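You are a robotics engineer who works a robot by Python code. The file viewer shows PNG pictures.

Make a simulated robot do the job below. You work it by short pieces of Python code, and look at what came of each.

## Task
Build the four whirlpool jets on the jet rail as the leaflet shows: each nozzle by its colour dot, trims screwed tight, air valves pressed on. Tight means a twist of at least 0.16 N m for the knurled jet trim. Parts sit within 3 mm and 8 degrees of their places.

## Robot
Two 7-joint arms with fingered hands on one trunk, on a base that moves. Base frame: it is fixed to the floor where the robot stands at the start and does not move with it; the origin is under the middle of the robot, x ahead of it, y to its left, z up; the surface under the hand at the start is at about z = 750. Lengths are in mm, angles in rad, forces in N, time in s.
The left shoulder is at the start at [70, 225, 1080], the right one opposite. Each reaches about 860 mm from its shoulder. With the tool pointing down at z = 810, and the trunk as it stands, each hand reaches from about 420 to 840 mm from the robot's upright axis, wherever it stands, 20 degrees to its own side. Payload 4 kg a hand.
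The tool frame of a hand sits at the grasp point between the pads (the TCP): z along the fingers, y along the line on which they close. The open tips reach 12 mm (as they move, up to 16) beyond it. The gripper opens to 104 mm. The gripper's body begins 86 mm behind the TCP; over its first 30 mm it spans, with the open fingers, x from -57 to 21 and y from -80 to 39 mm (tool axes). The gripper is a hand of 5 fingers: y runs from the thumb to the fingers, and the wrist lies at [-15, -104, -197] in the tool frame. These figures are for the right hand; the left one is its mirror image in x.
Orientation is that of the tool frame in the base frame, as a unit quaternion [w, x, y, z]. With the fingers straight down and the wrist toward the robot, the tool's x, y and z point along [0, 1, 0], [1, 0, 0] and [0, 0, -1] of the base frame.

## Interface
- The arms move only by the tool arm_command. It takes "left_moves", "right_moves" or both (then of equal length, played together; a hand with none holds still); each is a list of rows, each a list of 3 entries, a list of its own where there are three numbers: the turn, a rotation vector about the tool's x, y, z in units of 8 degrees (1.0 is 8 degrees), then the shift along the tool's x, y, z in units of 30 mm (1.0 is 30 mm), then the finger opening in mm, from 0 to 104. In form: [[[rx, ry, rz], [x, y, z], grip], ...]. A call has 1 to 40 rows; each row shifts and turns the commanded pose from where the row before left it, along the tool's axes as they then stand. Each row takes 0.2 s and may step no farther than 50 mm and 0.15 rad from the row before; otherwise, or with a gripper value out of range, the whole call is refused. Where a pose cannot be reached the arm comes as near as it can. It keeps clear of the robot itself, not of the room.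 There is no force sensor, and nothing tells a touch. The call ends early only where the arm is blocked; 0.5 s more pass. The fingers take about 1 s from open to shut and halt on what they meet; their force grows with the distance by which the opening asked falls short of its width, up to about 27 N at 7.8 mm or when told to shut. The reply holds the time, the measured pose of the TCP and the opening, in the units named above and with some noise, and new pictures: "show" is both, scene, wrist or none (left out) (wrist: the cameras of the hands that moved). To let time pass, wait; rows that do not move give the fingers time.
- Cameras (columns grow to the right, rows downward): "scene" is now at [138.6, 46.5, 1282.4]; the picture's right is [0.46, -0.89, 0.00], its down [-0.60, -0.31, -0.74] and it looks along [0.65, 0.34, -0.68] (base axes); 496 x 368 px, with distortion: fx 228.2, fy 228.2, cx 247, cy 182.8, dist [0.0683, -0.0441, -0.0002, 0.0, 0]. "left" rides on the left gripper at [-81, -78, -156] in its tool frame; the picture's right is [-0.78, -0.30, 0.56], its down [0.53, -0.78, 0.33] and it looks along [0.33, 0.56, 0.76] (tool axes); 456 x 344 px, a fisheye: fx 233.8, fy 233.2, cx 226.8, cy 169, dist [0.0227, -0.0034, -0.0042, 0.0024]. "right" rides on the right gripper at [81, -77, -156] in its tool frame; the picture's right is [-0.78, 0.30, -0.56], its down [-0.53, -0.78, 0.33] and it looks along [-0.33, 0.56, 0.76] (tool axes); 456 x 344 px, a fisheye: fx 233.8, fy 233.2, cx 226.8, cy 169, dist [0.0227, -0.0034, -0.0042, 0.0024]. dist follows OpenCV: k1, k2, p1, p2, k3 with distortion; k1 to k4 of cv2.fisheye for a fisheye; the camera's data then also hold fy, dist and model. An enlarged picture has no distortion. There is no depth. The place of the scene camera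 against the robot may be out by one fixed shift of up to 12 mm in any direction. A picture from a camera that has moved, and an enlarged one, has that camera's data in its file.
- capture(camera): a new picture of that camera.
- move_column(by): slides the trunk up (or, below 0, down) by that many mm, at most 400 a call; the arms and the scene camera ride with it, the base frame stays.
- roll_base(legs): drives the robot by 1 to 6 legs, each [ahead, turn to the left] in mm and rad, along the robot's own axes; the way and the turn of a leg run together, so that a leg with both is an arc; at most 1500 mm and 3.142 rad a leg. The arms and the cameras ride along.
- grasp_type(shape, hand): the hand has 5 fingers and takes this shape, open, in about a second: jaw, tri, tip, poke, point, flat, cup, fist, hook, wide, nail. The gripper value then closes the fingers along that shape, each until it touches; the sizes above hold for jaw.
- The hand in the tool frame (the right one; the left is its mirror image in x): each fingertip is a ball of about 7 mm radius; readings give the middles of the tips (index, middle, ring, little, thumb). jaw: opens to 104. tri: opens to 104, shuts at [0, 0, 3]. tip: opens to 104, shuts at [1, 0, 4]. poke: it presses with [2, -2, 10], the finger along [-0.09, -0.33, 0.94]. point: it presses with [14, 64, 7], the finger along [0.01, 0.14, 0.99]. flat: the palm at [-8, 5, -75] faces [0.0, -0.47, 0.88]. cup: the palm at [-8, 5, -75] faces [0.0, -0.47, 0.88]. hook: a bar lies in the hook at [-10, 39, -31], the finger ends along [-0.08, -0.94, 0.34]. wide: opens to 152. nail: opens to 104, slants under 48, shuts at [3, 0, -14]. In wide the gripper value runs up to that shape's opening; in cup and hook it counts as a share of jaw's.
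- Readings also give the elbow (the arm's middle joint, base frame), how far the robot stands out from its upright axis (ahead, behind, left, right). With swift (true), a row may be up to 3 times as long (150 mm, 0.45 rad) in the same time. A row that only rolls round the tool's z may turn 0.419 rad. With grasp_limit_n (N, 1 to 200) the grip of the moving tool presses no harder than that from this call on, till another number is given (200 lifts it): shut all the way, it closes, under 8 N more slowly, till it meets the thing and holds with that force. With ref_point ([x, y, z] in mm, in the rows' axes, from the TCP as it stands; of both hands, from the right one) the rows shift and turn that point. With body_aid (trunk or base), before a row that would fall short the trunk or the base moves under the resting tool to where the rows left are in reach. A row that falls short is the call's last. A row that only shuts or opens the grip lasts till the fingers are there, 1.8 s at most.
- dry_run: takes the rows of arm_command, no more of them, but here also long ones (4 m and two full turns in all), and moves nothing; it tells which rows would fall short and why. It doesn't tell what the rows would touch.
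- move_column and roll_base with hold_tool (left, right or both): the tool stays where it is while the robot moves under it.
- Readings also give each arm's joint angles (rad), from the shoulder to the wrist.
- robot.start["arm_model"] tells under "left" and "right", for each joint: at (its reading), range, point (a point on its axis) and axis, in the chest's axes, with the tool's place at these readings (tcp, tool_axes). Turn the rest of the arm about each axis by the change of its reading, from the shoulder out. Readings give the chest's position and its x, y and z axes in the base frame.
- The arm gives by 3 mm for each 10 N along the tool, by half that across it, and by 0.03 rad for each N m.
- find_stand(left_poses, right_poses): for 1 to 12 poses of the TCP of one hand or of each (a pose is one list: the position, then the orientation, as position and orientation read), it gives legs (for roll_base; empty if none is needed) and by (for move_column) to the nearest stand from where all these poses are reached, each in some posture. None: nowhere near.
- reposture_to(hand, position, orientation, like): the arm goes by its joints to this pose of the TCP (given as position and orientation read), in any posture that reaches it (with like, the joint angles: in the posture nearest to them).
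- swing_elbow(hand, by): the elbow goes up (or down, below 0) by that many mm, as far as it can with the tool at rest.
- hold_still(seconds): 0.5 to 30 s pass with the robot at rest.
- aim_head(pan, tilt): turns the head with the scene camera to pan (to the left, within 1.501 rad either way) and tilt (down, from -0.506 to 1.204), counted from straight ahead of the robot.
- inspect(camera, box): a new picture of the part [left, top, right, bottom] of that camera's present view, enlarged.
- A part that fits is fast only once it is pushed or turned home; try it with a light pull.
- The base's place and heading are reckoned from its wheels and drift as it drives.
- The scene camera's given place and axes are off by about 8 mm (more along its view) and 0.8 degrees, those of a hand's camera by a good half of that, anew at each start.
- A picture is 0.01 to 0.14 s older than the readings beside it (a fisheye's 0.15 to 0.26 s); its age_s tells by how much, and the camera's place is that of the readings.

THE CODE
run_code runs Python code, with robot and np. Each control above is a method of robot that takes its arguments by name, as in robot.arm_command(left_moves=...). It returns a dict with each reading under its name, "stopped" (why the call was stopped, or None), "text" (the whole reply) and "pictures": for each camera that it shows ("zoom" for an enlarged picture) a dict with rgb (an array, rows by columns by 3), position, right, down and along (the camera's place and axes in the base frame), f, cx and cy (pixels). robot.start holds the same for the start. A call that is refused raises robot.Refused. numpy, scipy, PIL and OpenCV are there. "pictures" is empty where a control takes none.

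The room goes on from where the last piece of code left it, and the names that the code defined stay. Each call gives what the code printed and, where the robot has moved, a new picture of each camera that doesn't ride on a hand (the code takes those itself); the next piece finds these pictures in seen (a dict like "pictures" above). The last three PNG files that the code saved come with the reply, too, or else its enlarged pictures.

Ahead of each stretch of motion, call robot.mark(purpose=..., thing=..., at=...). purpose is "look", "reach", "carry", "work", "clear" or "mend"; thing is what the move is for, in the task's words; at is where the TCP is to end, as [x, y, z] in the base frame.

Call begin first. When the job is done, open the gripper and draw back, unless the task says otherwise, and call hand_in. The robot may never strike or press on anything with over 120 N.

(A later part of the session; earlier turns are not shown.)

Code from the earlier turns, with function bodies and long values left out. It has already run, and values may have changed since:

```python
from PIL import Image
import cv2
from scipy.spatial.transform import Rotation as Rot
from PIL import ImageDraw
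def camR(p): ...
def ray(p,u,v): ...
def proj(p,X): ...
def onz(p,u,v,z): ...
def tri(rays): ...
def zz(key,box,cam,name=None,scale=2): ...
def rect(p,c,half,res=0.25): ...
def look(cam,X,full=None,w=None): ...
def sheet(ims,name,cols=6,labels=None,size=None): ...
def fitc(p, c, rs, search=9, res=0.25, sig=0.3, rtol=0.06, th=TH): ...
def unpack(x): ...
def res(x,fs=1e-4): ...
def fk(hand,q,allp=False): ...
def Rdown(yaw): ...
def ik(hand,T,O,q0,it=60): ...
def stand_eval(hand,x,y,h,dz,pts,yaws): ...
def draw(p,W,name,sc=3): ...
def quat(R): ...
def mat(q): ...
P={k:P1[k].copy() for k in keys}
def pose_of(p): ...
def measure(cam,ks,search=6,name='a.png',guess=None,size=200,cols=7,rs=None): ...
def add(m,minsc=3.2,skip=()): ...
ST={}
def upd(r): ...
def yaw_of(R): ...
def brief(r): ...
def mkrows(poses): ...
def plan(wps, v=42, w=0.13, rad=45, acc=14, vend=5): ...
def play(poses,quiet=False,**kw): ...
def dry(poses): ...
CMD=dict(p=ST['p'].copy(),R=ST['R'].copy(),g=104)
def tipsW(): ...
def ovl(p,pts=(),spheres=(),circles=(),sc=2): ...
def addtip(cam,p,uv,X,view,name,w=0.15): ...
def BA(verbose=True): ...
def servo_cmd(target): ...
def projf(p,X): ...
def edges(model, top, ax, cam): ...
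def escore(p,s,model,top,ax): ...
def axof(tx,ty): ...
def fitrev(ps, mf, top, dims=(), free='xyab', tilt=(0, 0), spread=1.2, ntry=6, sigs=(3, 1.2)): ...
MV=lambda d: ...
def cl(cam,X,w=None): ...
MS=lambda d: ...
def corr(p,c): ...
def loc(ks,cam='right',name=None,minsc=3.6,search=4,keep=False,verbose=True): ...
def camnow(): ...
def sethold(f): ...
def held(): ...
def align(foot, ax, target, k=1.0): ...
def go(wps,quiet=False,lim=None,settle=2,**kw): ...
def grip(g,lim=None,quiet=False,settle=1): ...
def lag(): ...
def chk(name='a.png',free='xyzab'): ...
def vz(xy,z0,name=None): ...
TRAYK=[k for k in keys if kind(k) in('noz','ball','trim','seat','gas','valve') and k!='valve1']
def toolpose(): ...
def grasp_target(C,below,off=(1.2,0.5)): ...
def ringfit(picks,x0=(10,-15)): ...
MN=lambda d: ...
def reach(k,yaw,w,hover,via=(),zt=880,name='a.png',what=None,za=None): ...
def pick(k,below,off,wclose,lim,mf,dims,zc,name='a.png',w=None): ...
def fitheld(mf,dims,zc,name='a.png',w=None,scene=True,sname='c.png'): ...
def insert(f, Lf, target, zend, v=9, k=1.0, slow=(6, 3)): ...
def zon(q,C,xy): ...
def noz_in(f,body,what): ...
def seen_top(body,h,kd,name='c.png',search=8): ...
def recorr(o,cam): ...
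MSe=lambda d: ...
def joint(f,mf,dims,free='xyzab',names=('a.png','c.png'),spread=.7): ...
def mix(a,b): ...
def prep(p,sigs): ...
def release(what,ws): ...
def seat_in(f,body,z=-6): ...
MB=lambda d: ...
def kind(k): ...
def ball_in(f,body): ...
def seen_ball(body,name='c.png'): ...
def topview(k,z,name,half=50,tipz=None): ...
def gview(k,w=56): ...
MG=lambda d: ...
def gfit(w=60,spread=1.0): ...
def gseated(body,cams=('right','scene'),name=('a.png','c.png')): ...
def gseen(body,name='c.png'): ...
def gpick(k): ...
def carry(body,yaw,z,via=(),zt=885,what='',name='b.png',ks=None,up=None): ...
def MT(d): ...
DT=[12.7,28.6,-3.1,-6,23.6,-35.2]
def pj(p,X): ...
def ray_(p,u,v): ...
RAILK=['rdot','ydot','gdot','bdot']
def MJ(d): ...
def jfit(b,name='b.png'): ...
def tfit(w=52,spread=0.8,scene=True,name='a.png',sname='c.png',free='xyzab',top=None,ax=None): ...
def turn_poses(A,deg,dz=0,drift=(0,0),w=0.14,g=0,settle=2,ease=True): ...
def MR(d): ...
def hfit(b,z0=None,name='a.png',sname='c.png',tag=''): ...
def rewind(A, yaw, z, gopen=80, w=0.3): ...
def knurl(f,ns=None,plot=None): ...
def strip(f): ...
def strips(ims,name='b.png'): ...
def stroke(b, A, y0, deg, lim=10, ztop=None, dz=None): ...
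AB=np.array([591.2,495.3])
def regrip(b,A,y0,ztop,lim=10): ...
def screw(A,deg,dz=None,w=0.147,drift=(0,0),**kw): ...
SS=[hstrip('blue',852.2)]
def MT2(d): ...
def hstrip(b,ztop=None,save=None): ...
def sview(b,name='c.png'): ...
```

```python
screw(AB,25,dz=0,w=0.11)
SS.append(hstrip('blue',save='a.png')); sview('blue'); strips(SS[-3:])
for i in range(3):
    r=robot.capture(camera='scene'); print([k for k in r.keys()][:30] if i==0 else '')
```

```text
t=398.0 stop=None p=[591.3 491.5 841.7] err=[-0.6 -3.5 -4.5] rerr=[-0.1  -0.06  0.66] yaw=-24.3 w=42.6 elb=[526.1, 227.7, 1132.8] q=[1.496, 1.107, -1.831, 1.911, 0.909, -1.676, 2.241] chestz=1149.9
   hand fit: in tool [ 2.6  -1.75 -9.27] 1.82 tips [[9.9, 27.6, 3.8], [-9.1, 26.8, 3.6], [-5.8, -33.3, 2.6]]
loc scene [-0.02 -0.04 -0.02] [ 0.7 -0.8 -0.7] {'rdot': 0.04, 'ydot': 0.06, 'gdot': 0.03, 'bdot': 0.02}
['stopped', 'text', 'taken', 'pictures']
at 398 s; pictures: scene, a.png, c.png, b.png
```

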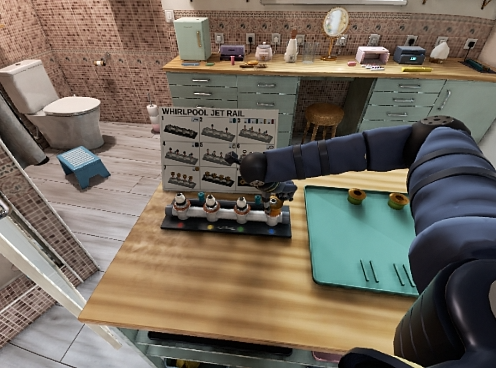

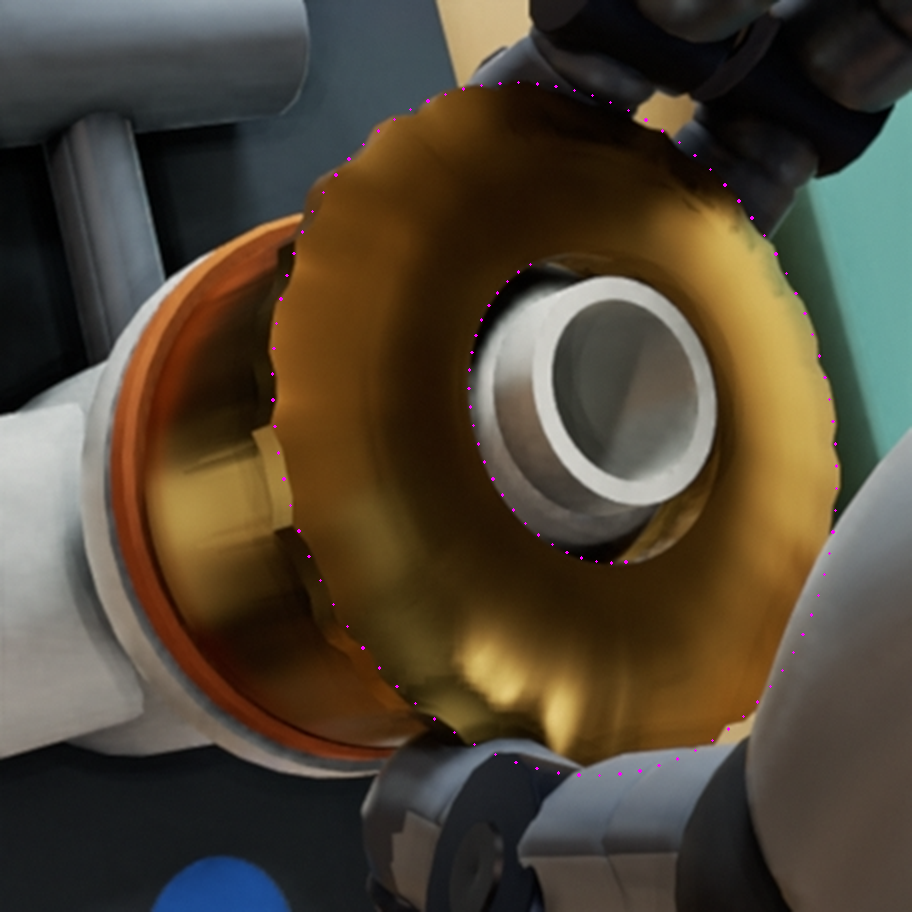

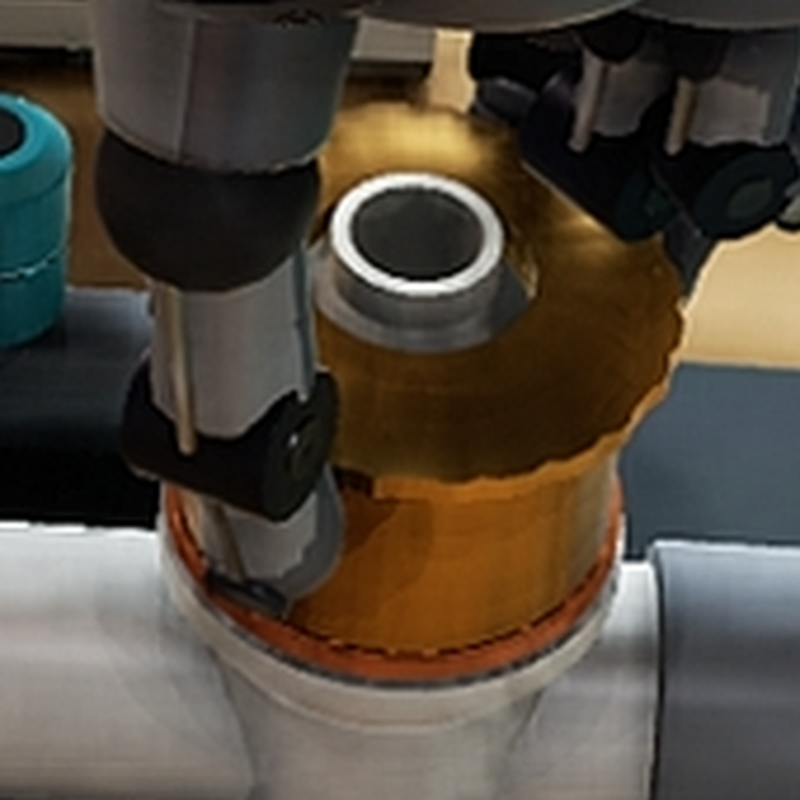

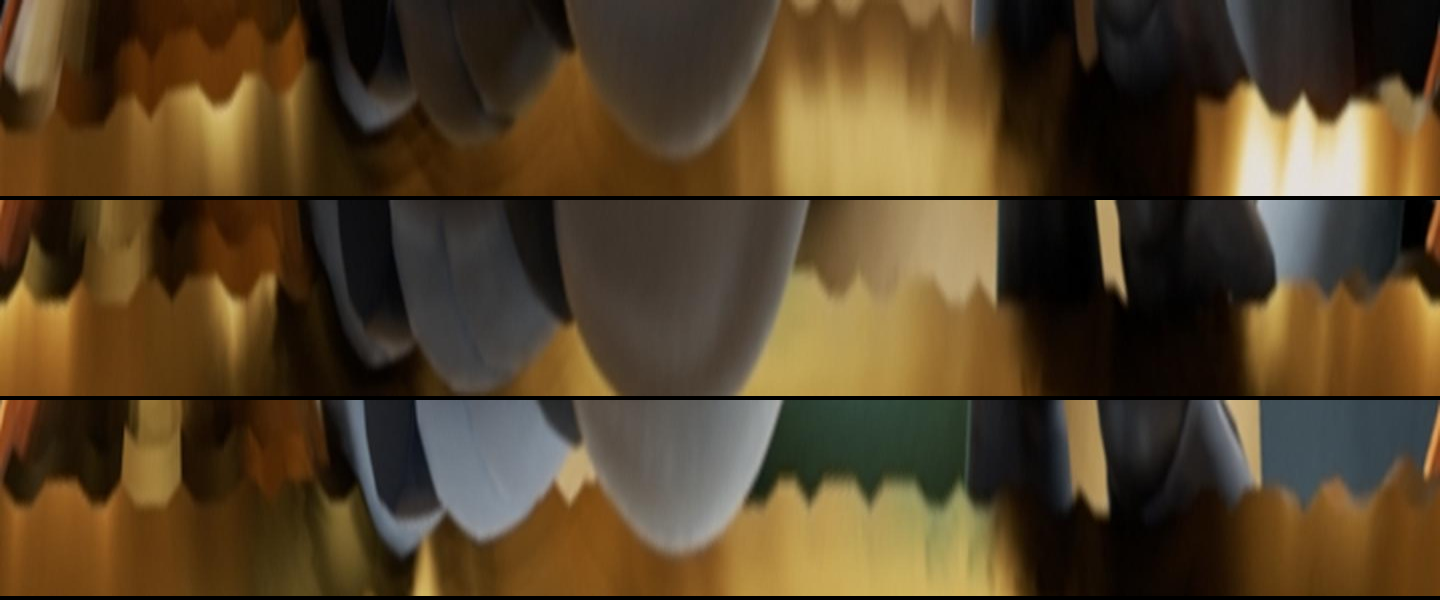

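```python
BOXES=[[10,20,130,140],[10,190,130,310],[140,5,260,125],[290,10,410,130],[150,220,270,340],[330,110,450,230],[60,110,180,230]]
def snap():
    out=[robot.inspect(camera='right',box=b)['pictures']['zoom'] for b in BOXES]
    return out,ST['R'].copy(),ST['p'].copy(),ST['tips'].copy()
def springback(S0,S1,show=False):
    A_,b_=[],[]; c0=np.array(S0[0][0]['position'],float); ims=[]
    for p,q in zip(S0[0],S1[0]):
        g0=cv2.cvtColor(p['rgb'],cv2.COLOR_RGB2GRAY); g1=cv2.cvtColor(q['rgb'],cv2.COLOR_RGB2GRAY)
        g1=np.clip(g1.astype(float)*np.median((g0+1.)/(g1+1.)),0,255).astype(np.uint8)
        g0=cv2.GaussianBlur(g0,(0,0),1.2); g1=cv2.GaussianBlur(g1,(0,0),1.2)
        pts=cv2.goodFeaturesToTrack(g0,60,0.02,14,blockSize=9)
        if pts is None: continue
        p1,st,er=cv2.calcOpticalFlowPyrLK(g0,g1,pts,None,winSize=(31,31),maxLevel=3)
        pb,st2,_=cv2.calcOpticalFlowPyrLK(g1,g0,p1,None,winSize=(31,31),maxLevel=3)
        ok=(st.ravel()==1)&(np.linalg.norm(pb-pts,axis=2).ravel()<0.4)&(er.ravel()<4)
        im=Image.fromarray(p['rgb']); d=ImageDraw.Draw(im)
        for (u,v),(u1,v1) in zip(pts[ok,0],p1[ok,0]):
            if np.hypot(u1-u,v1-v)<0.25: continue   # rides with the hand
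            o,d0=ray_(p,u,v)
            # the same pixel frame: express the new ray with the OLD camera axes
            d1=np.array(p['along'])+np.array(p['right'])*(u1-q['cx'])/q['f']+np.array(p['down'])*(v1-q['cy'])/q['f']; d1/=np.linalg.norm(d1)
            if d0[2]>-0.25: rng=1500
            else: rng=(765-o[2])/d0[2]
            Sx=np.array([[0,-d0[2],d0[1]],[d0[2],0,-d0[0]],[-d0[1],d0[0],0]])
            Pp=np.eye(3)-np.outer(d0,d0)
            A_.append(np.c_[Sx,-Pp/rng]); b_.append(d1-d0); d.line([u,v,u+4*(u1-u),v+4*(v1-v)],fill='magenta'); d.ellipse([u-2,v-2,u+2,v+2],outline='cyan')
        ims.append(im)
    A_=np.array(A_); b_=np.array(b_); w=np.ones(len(b_))
    for it in range(30):
        x=np.linalg.lstsq((A_*w[:,None,None]).reshape(-1,6),(b_*w[:,None]).ravel(),rcond=None)[0]
        res=np.linalg.norm(A_@x-b_,axis=1); s=max(np.median(res),2e-4); w=1/np.sqrt(1+(res/s)**2)
    om=x[:3]; t=x[3:]; tt=t+np.cross(om,S0[2]-c0)
    rv=Rot.from_matrix(S1[1]@S0[1].T).as_rotvec()
    print('spring-back by pictures deg',np.degrees(om).round(2),'TCP shift',tt.round(2),'n',len(b_),'res',round(np.degrees(s),3),'-> twist %.2f N m'%(-om[2]/0.03),'| by readings',np.degrees(rv).round(2))
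    if show: sheet(ims,'a.png',cols=4,size=340)
    return om
S0=snap()
robot.mark(purpose='clear',thing='jet trim',at=CMD['p'].round().tolist())
play([(CMD['p'].copy(),CMD['R'].copy(),78),(CMD['p'].copy(),CMD['R'].copy(),78)])
S1=snap()
om=springback(S0,S1,True); sview('blue')
```

```text
t=400.2 stop=None p=[591.2 492.6 846. ] err=[-0.7 -2.4 -0.2] rerr=[-0.19 -0.12 -0.  ] yaw=-25.0 w=76.2 elb=[528.0, 230.7, 1135.5] q=[1.499, 1.105, -1.827, 1.908, 0.916, -1.682, 2.248] chestz=1149.9
spring-back by pictures deg [ 0.24 -0.2  -0.72] TCP shift [0.17 0.47 2.62] n 297 res 0.065 -> twist 0.42 N m | by readings [-0.1  -0.06 -0.67]
loc scene [-0.02 -0.03 -0.01] [ 0.6 -0.8 -0.6] {'rdot': 0.04, 'ydot': 0.07, 'gdot': 0.04, 'bdot': 0.02}
at 400 s; pictures: scene, a.png, c.png
```

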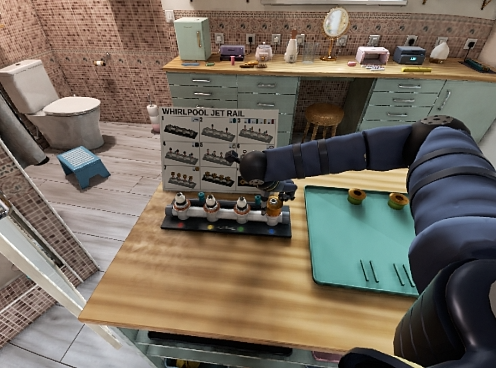

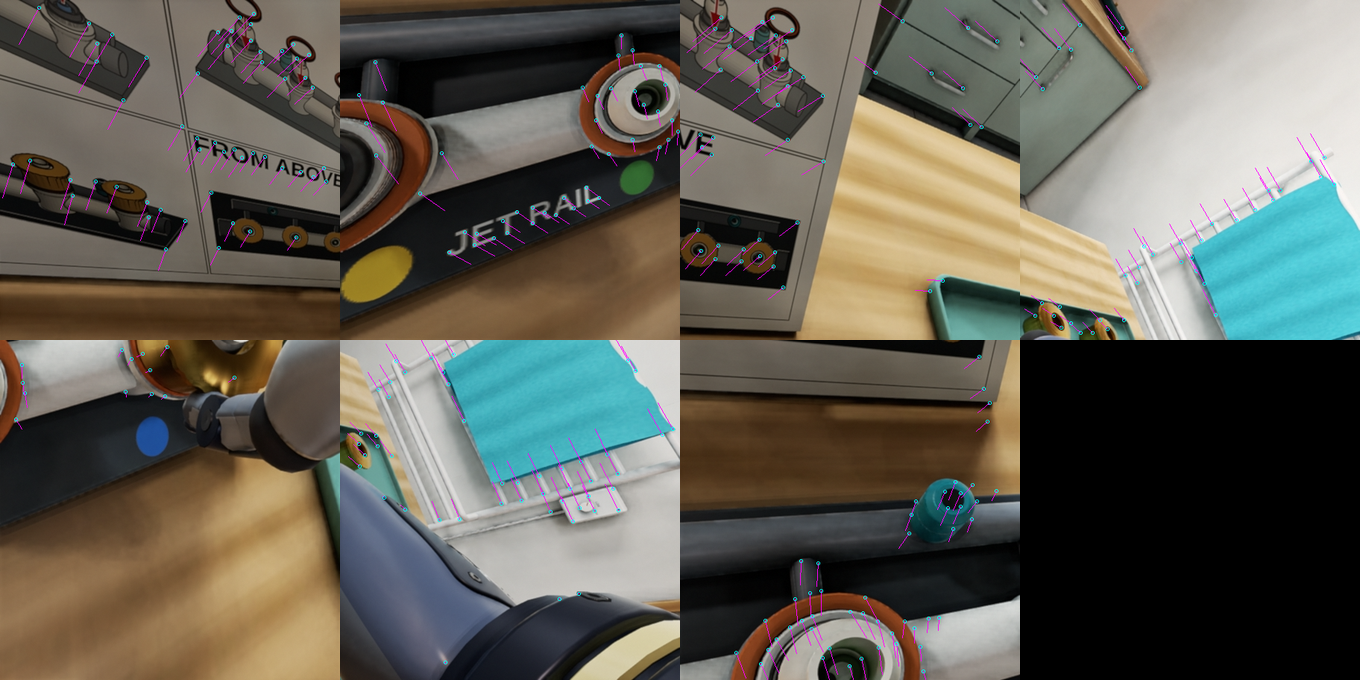

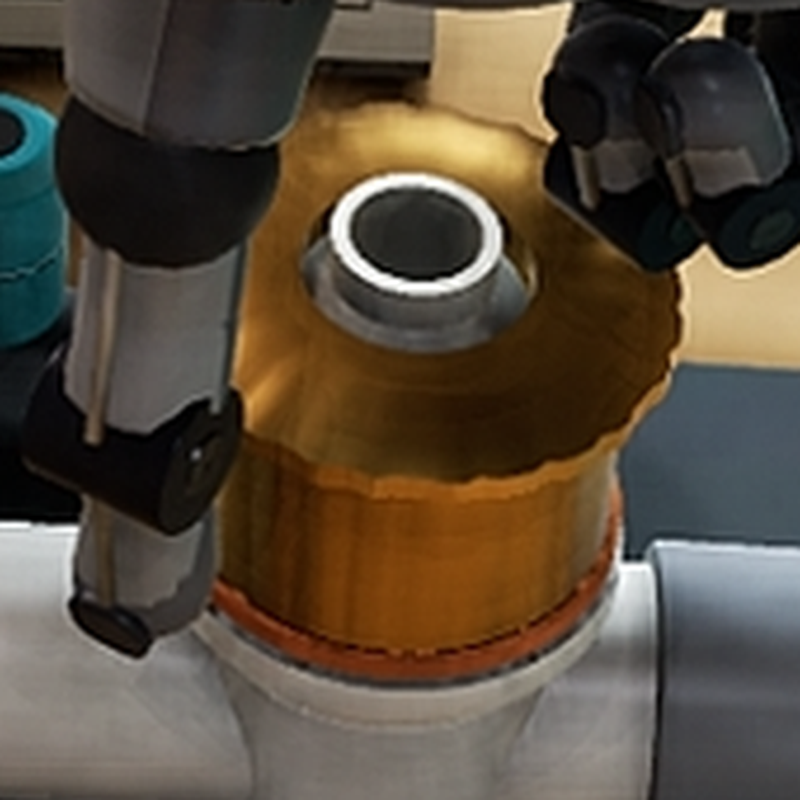

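```python
reach('trim2',40,80,815,via=[([690,380,880],15,None)],zt=880,za=835,what='jet trim',name='tmp.jpg')
def sweep(b,yin=160,yhi=240,ylo=-110,z=849):
    X=np.r_[P[b][:2]+[1.3,1.5],z]
    pre=[(np.r_[660,415,895],Rdown(95),80),(np.r_[X[:2],895],Rdown(yin),80),(X,Rdown(yin),80)]
    ys=np.arange(yin-10,ylo-1,-10); t=dry(pre+[(X,Rdown(y),80) for y in ys]); print(b,'down: row 4 =',ys[0],t.split('\n')[0][:200])
    ys=np.r_[np.arange(yin-30,-41,-30),np.arange(-20,131,30),np.arange(150,yhi+1,10)]
    t=dry(pre+[(X,Rdown(y),80) for y in ys]); print(b,'up:',dict(zip(range(4,40),ys.tolist())),t.split('\n')[0][:200])
sweep('green'); sweep('yellow'); sweep('red',yin=140)
```

```text
t=403.8 stop=None p=[787.2 237.1 813.4] err=[-0.1 -3.  -1.6] rerr=[-0.26 -0.01 -0.31] yaw=39.7 w=77.3 elb=[453.8, 57.1, 1142.0] q=[1.487, 1.676, -1.972, 1.232, 2.051, -0.508, -0.461] chestz=1148.8
loc right [ 0.05  0.03 -0.04] [-0.4  0.5 -0.2] {'trim3': 0.0}
lag [ 1.042  0.9   -3.201]
green down: row 4 = 150 right hand would fall short: row 30 (row 30: joint 3, 7 at its end (1 is at the shoulder); short by 1.0 mm and 0.157 rad; another posture of the arm reaches the last pose; with body_aid the robot look
green up: {4: 130, 5: 100, 6: 70, 7: 40, 8: 10, 9: -20, 10: -20, 11: 10, 12: 40, 13: 70, 14: 100, 15: 130, 16: 150, 17: 160, 18: 170, 19: 180, 20: 190, 21: 200, 22: 210, 23: 220, 24: 230, 25: 240} every row is in reach
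yellow down: row 4 = 150 every row is in reach
yellow up: {4: 130, 5: 100, 6: 70, 7: 40, 8: 10, 9: -20, 10: -20, 11: 10, 12: 40, 13: 70, 14: 100, 15: 130, 16: 150, 17: 160, 18: 170, 19: 180, 20: 190, 21: 200, 22: 210, 23: 220, 24: 230, 25: 240} right hand would fall short: row 21, 22, 23, 24, 25 (row 21: the arm is stretched; short by 3.0 mm and 0.087 rad; no clear posture reaches the last pose from here; it does with the base 100.0 mm ahead
red down: row 4 = 130 right hand would fall short: row 23, 24, 25, 26, 27, 28 (row 23: the arm is stretched; short by 1.0 mm and 0.105 rad; no clear posture reaches the last pose from here; it does with the base 200.0 mm a
red up: {4: 110, 5: 80, 6: 50, 7: 20, 8: -10, 9: -40, 10: -20, 11: 10, 12: 40, 13: 70, 14: 100, 15: 130, 16: 150, 17: 160, 18: 170, 19: 180, 20: 190, 21: 200, 22: 210, 23: 220, 24: 230, 25: 240} right hand would fall short: row 17, 18, 19, 20, 21, 22, 23, 24, 25 (row 17: the arm is stretched; short by 2.0 mm and 0.122 rad; no clear posture reaches the last pose from here; it does with the bas
at 404 s; pictures: scene, 2756_zoom.png, 2757_zoom.png
```

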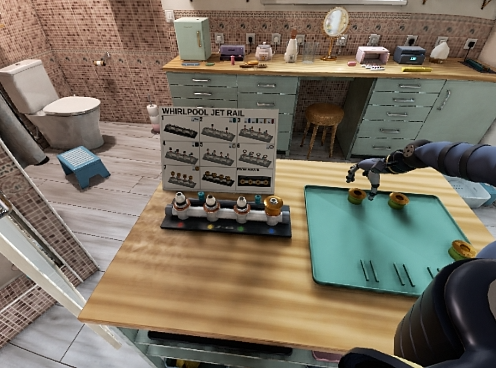

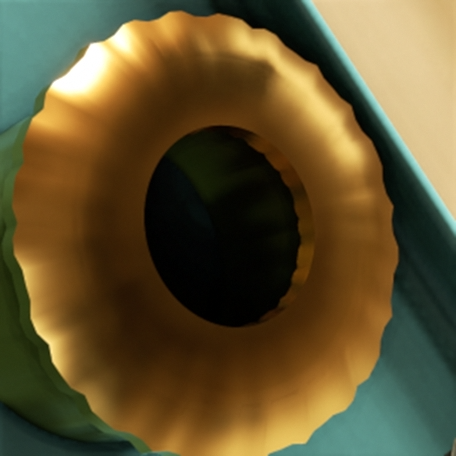

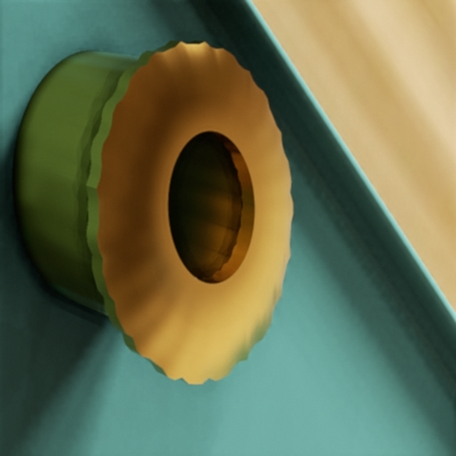

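```python
def tpick(k,below=8.3):
    p1=cl('right',P[k]-[0,0,12],48)
    f=fitrev([p1],MT,P[k],dims=DT,free='xy',spread=1.5,ntry=8)
    print('seen',f['top']-P[k],round(f['sc'],2)); f['ims'][0].save('b.png')
    assert np.linalg.norm(f['top']-P[k])<4 and f['sc']>1.5
    X=grasp_target(f['top'],below,(-0.2,-0.6)); print('corr',X-CMD['p'])
    ps=plan([(X+[0,0,14],None,76),(X,None,72)],v=14,rad=5)
    ps+=[(X,CMD['R'].copy(),72),(X,CMD['R'].copy(),0)]
    play(ps,grasp_limit_n=10)
    print(ST['tips'][[0,1,4]].round(1).tolist())
    if k in TRAYK: TRAYK.remove(k)
    camnow(); tp,tR=toolpose()
    top=tp+tR@np.array([0,-1,-below])
    p1=cl('right',top-[0,0,12],48)
    f=fitrev([p1],MT,top,dims=DT,free='xyzab',spread=1.0,ntry=8)
    print('in tool',(tR.T@(f['top']-tp)).round(2),'tilt',f['tilt'].round(1),round(f['sc'],2)); f['ims'][0].save('a.png')
    sethold(f); return f
f=tpick('trim2')
```

```text
seen [-0.327 -0.06   0.   ] 2.24
corr [  0.745   2.015 -30.962]
t=406.4 stop=None p=[786.8 239.4 781.6] err=[-1.3 -2.7 -2.4] rerr=[-0.26 -0.01 -0.31] yaw=39.7 w=45.7 elb=[464.0, 70.9, 1136.8] q=[1.452, 1.616, -2.065, 1.182, 2.239, -0.415, -0.59] chestz=1148.8
[[8.8, 29.1, 4.1], [-9.5, 30.1, 4.0], [1.0, -30.8, 3.1]]
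in tool [-0.26 -1.87 -9.7 ] tilt [-0.2 -0.6] 1.64
at 406 s; pictures: scene, b.png, a.png
```

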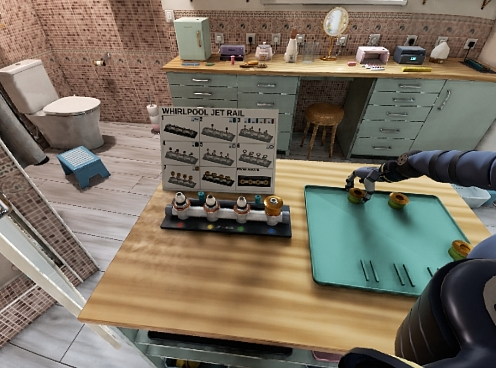

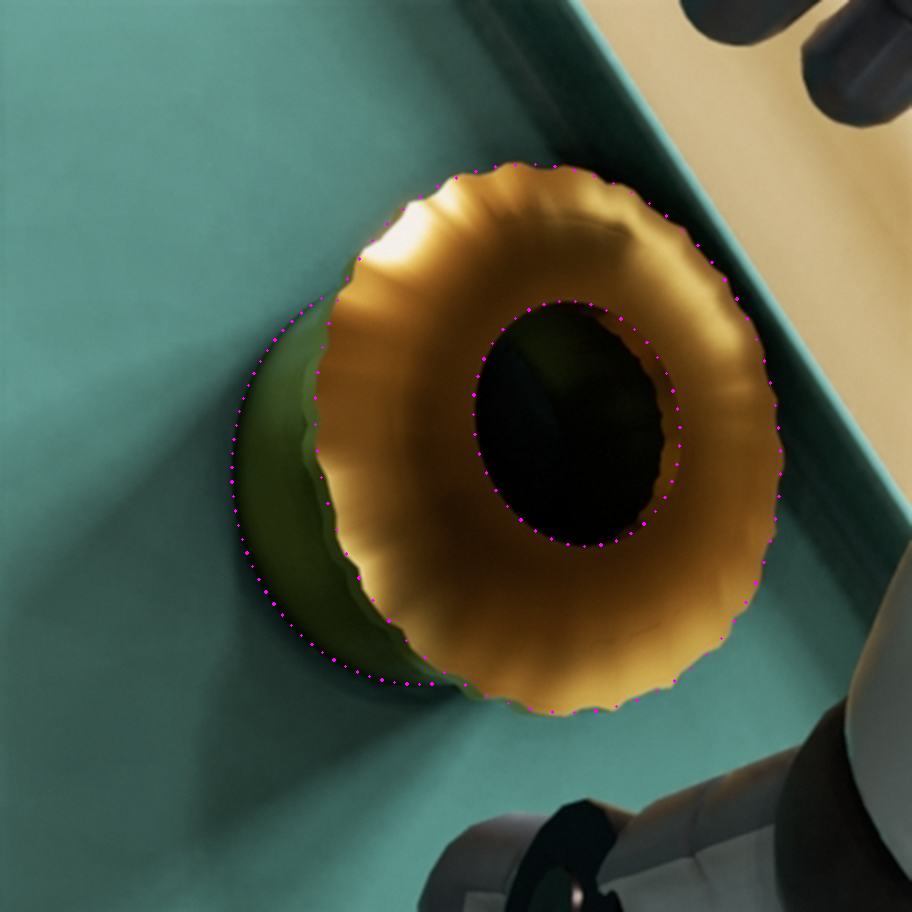

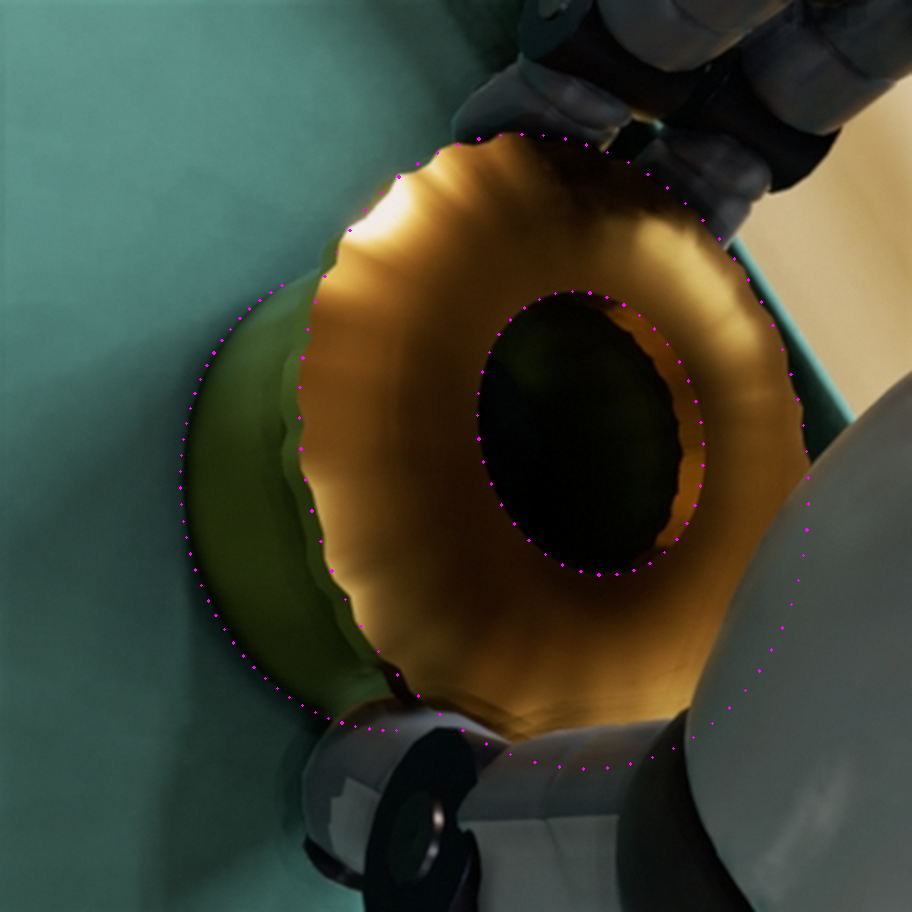

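```python
carry('green',165,890,via=[([670,430,895],95,None)],zt=897,what='jet trim',up=818,name='tmp.jpg')
f=tfit(); print(P['green'])
```

```text
t=411.4 stop=None p=[569.7 587.7 888. ] err=[ 1.1 -2.6 -2. ] rerr=[-0.02 -0.16 -0.11] yaw=164.9 w=44.3 elb=[527.3, 305.8, 1139.3] q=[1.532, 0.873, -1.73, 1.08, 2.272, -1.527, -1.81] chestz=1149.4
loc right [ 0.18 -0.18  0.03] [-0.7  2.9  4.8] {'rdot': 0.02, 'gdot': 0.03}
lag [-3.767 -1.061 -2.382]
shift [-1.953  2.087  0.021] top [567.357 590.572 898.64 ] foot [566.34  588.557 863.512] tilt [1.655 3.28 ] 1.74
[566.463 587.418 824.635]
at 411 s; pictures: scene, a.png, c.png
```

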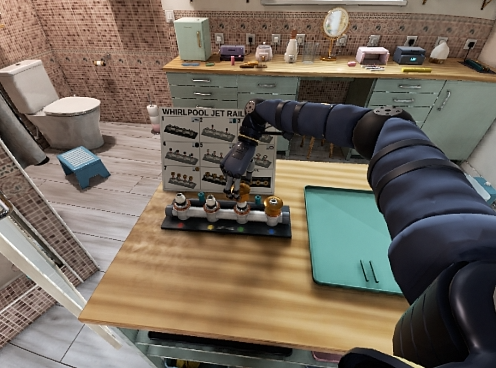

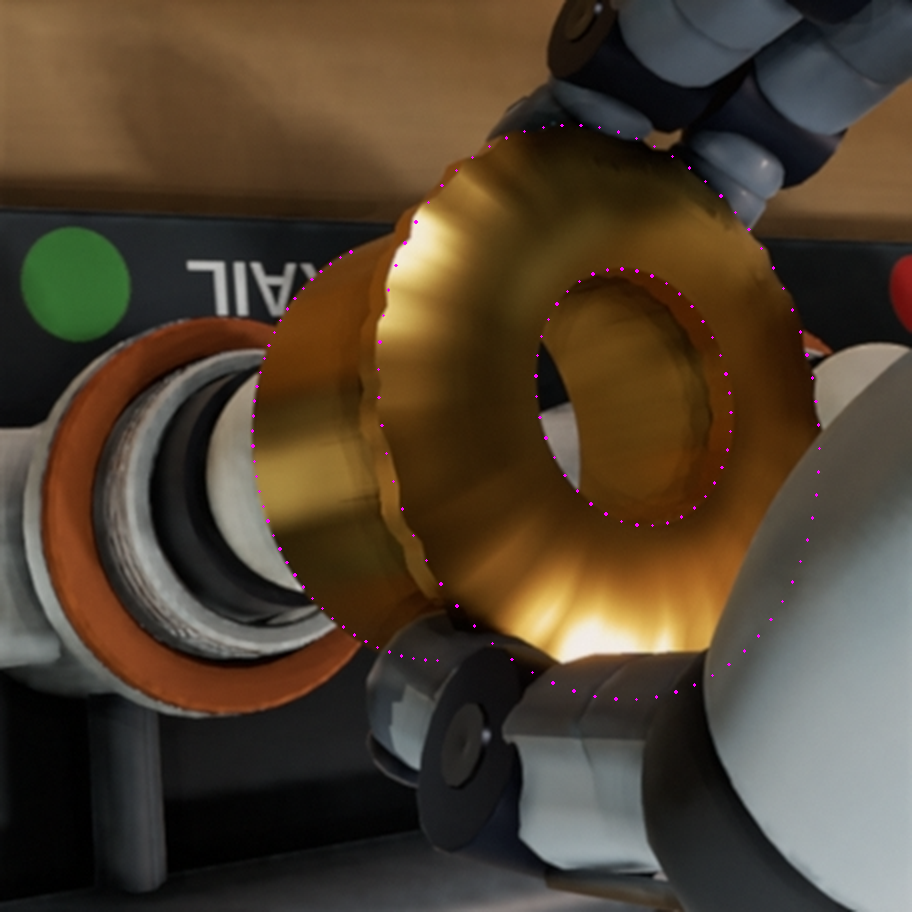

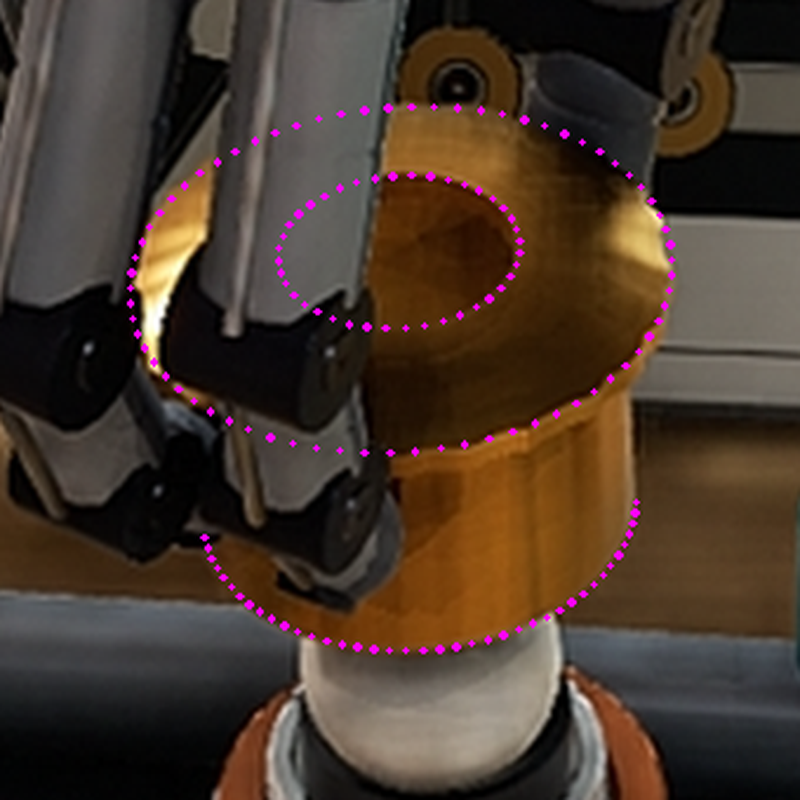

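```python
insert(f,35.2,P['green'],P['green'][2]+2.5,k=1.0,slow=(4,3))
f=tfit(); print(P['green'])
```

```text
move [ -0.644  -2.66  -36.268]
t=413.3 stop=None p=[568.9 585.3 852.9] err=[ 1.  -2.3 -0.8] rerr=[-0.16 -0.14 -0.21] yaw=164.8 w=44.3 elb=[526.9, 296.8, 1126.3] q=[1.48, 0.904, -1.752, 1.126, 2.271, -1.408, -1.88] chestz=1149.6
shift [-0.352  0.811 -1.089] top [566.935 587.744 862.639] foot [566.954 587.648 827.439] tilt [-0.032  0.157] 1.39
[566.463 587.418 824.635]
at 413 s; pictures: scene, a.png, c.png
```

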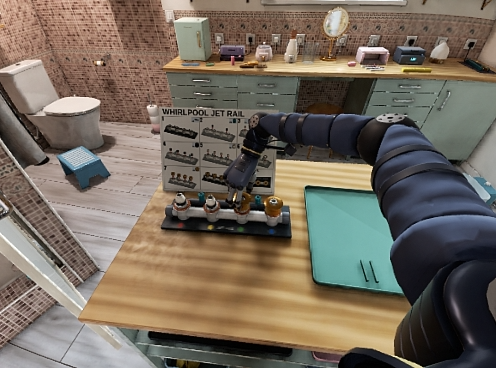

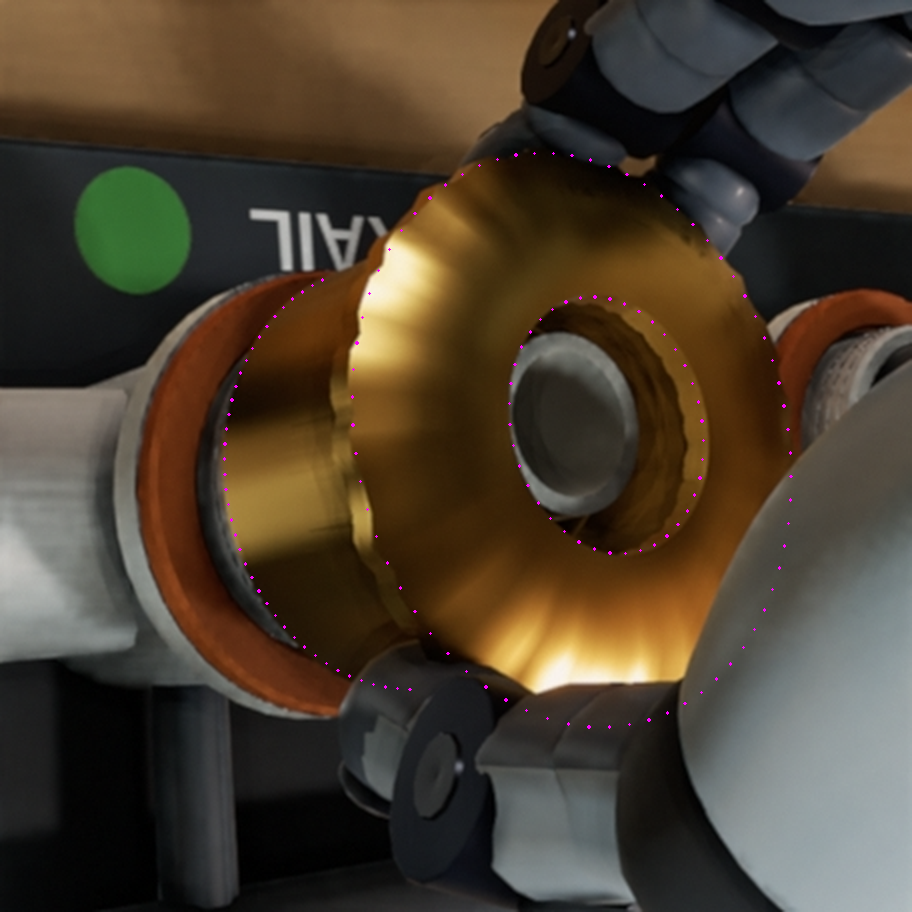

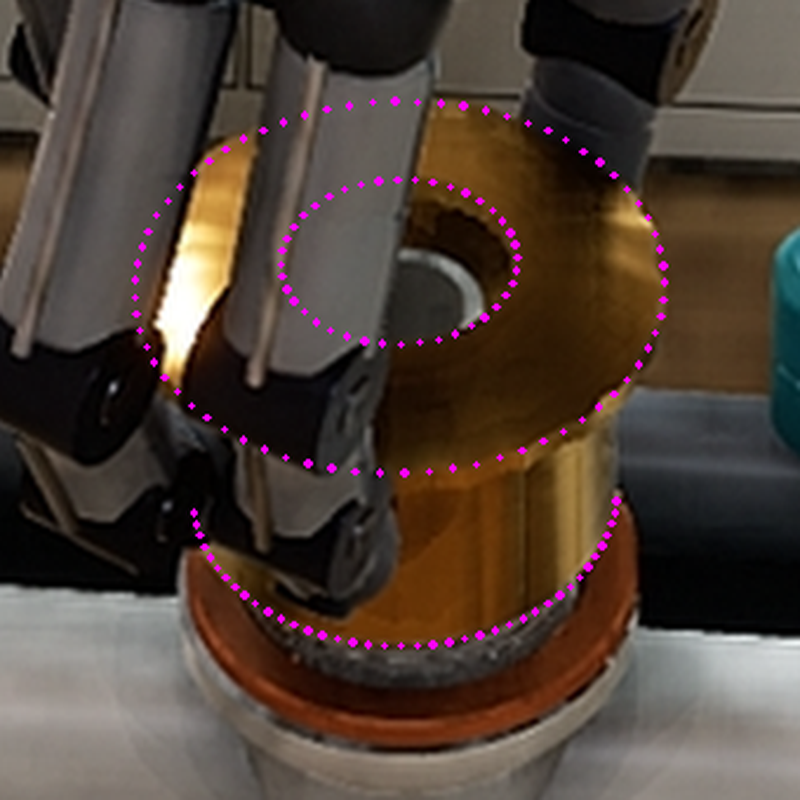

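```python
def seat_on(b,f,push=1.3):
    tp,tR=toolpose(); c=np.r_[P[b][:2]-f['foot'][:2],0]*0.8
    dz=(P[b][2]-1.7)-f['foot'][2]-push
    p=CMD['p'].copy(); R=CMD['R'].copy()
    play([(p+c+[0,0,dz*u],R,0) for u in (0.3,0.55,0.8,1,1)])
    A=(CMD['p']+(f['top']+f['foot'])/2-tp)[:2]
    print('axis cmd - P',A-P[b][:2]); return A
A=seat_on('green',f)
f=hfit('green',z0=858,name='tmp.jpg',sname='tmp.jpg')
AG=P['green'][:2]+[1.3,1.4]
if abs(f['d'][2]-1.5)<1.2 and np.hypot(*f['tilt'])<2.5:
    robot.mark(purpose='work',thing='jet trim',at=[566,587,845])
    SS=[hstrip('green')]
    screw(A,248,dz=-2.0,drift=AG-A)
    SS.append(hstrip('green')); f=hfit('green',z0=856.7); strips(SS); TOT=248
```

```text
t=414.4 stop=None p=[567.9 583.9 846.5] err=[ 0.3 -3.5 -1.4] rerr=[-0.16 -0.14 -0.21] yaw=164.8 w=44.2 elb=[526.2, 295.6, 1126.9] q=[1.466, 0.902, -1.749, 1.122, 2.269, -1.401, -1.885] chestz=1149.6
axis cmd - P [0.423 2.031]
 trim top [566.7  586.59 858.45] tilt [0.1 0.3] sc 1.54 | ball [565.67 587.24 856.75] 3.08 | trim-ball [ 1.04 -0.65  1.7 ]
   in tool [ -1.53  -0.04 -10.13] tool-CMD [-1.   -1.72  0.31] tips [[9.6, 26.4, 4.4], [-9.2, 29.2, 2.6], [0.1, -29.5, 2.9]]
   hand fit: in tool [ -1.16  -0.14 -10.58] 1.5 tips [[9.6, 26.4, 4.4], [-9.2, 29.2, 2.6], [0.1, -29.5, 2.9]]
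t=421.1 stop=None p=[569.6 588.2 844.1] err=[ 0.2 -2.  -1.8] rerr=[-0.29 -0.22 -0.11] yaw=-83.1 w=43.3 elb=[498.7, 396.3, 1141.9] q=[1.574, 0.576, -1.948, 1.122, 1.646, -1.868, 2.887] chestz=1146.8
   hand fit: in tool [ -2.44   0.28 -11.77] 1.37 tips [[9.6, 26.4, 4.4], [-9.2, 29.2, 2.6], [-0.7, -29.8, 2.1]]
 trim top [568.37 587.37 854.7 ] tilt [ 0.4 -0.5] sc 1.48 | ball [568.5  588.29 856.23] 1.76 | trim-ball [-0.13 -0.92 -1.53]
   in tool [ -2.65   0.07 -11.69] tool-CMD [ 0.91 -2.42 -3.05] tips [[9.6, 26.4, 4.4], [-9.2, 29.2, 2.6], [-0.7, -29.8, 2.1]]
at 421 s; pictures: scene, a.png, c.png, b.png
```

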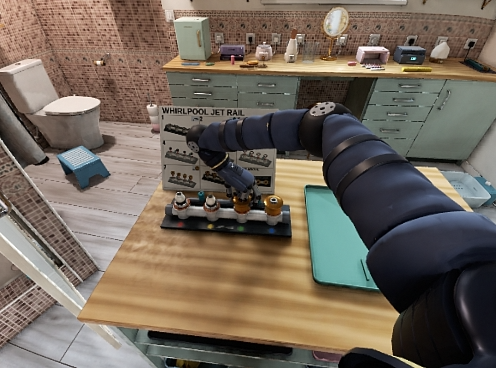

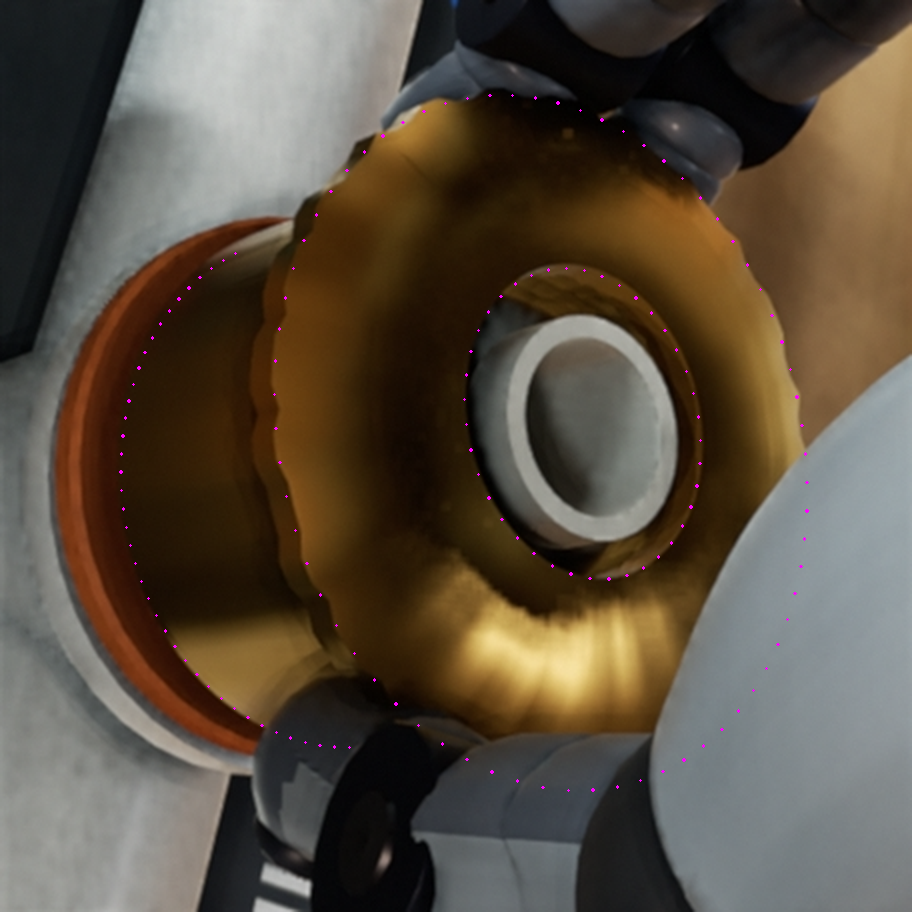

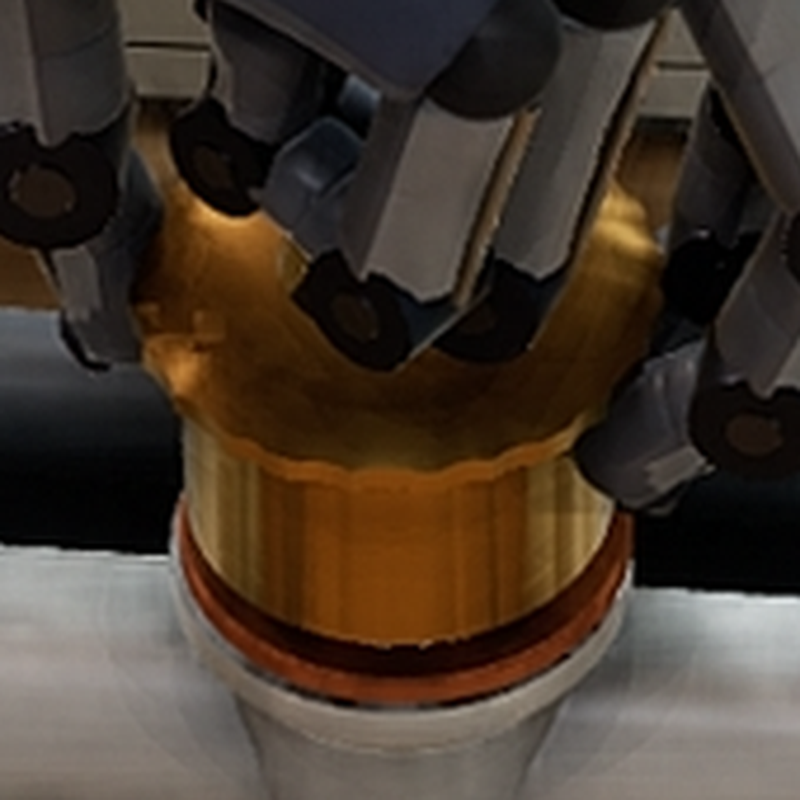

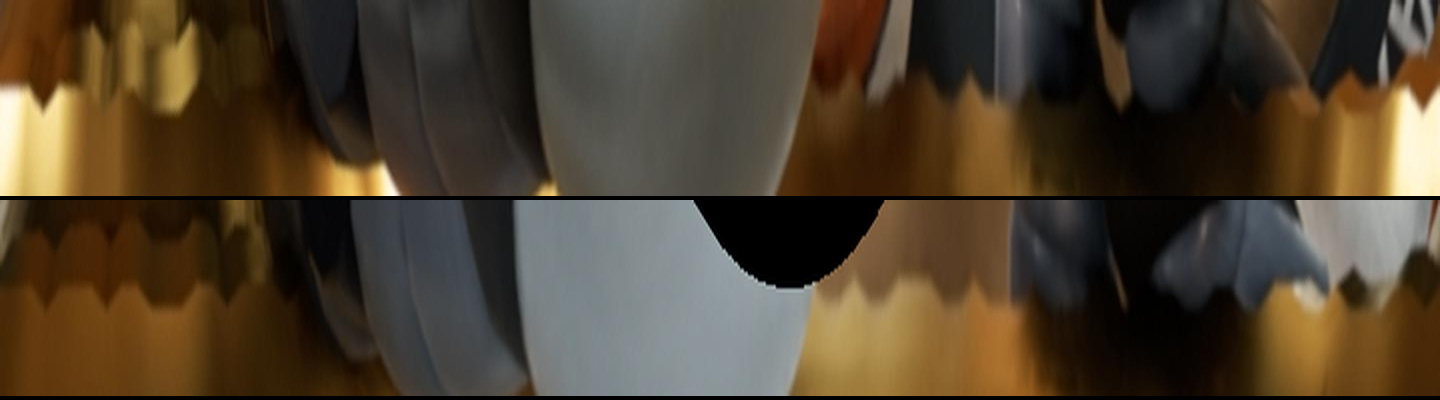

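```python
def regrip(b,A,y0,ztop,lim=10,gopen=77):
    ps=rewind(A,y0,ztop-7.5+1.5,gopen=gopen); ps.append((ps[-1][0],ps[-1][1],0))
    t=dry(ps)
    if not t.startswith('every'): raise RuntimeError(t[:400])
    play(ps,grasp_limit_n=lim)
ZT=lambda tot: 858.2-tot/360*2.2
regrip('green',AG,203,ZT(TOT)); SS=[hstrip('green')]
screw(AG,286,dz=-1.7); TOT+=286
SS.append(hstrip('green',save='a.png')); sview('green'); strips(SS)
```

```text
t=428.8 stop=None p=[567.3 585.3 848.2] err=[ 0.3 -3.2 -2.5] rerr=[ 0.13 -0.22 -0.32] yaw=-157.3 w=48.0 elb=[508.0, 375.6, 1120.4] q=[1.484, 0.648, -1.792, 0.841, 2.126, -1.808, -2.419] chestz=1147.1
   hand fit: in tool [ 0.14 -1.34 -7.08] 1.37 tips [[8.7, 27.7, 4.1], [-7.6, 29.1, 4.5], [-0.3, -33.9, 2.4]]
t=436.3 stop=None p=[568.5 586.9 843.5] err=[ 0.6 -1.1 -5.5] rerr=[-0.1  -0.24 -0.35] yaw=-83.3 w=43.6 elb=[501.7, 397.9, 1140.0] q=[1.56, 0.588, -1.922, 1.18, 1.59, -1.876, 2.965] chestz=1149.6
   hand fit: in tool [ 0.73 -1.07 -9.95] 1.49 tips [[8.8, 26.5, 4.4], [-9.0, 25.9, 4.8], [-1.1, -32.3, 3.5]]
loc scene [ 0.01 -0.03  0.02] [ 0.7 -0.8 -1.1] {'rdot': 0.06, 'ydot': 0.06, 'gdot': 0.05, 'bdot': 0.04}
at 436 s; pictures: scene, a.png, c.png, b.png
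```

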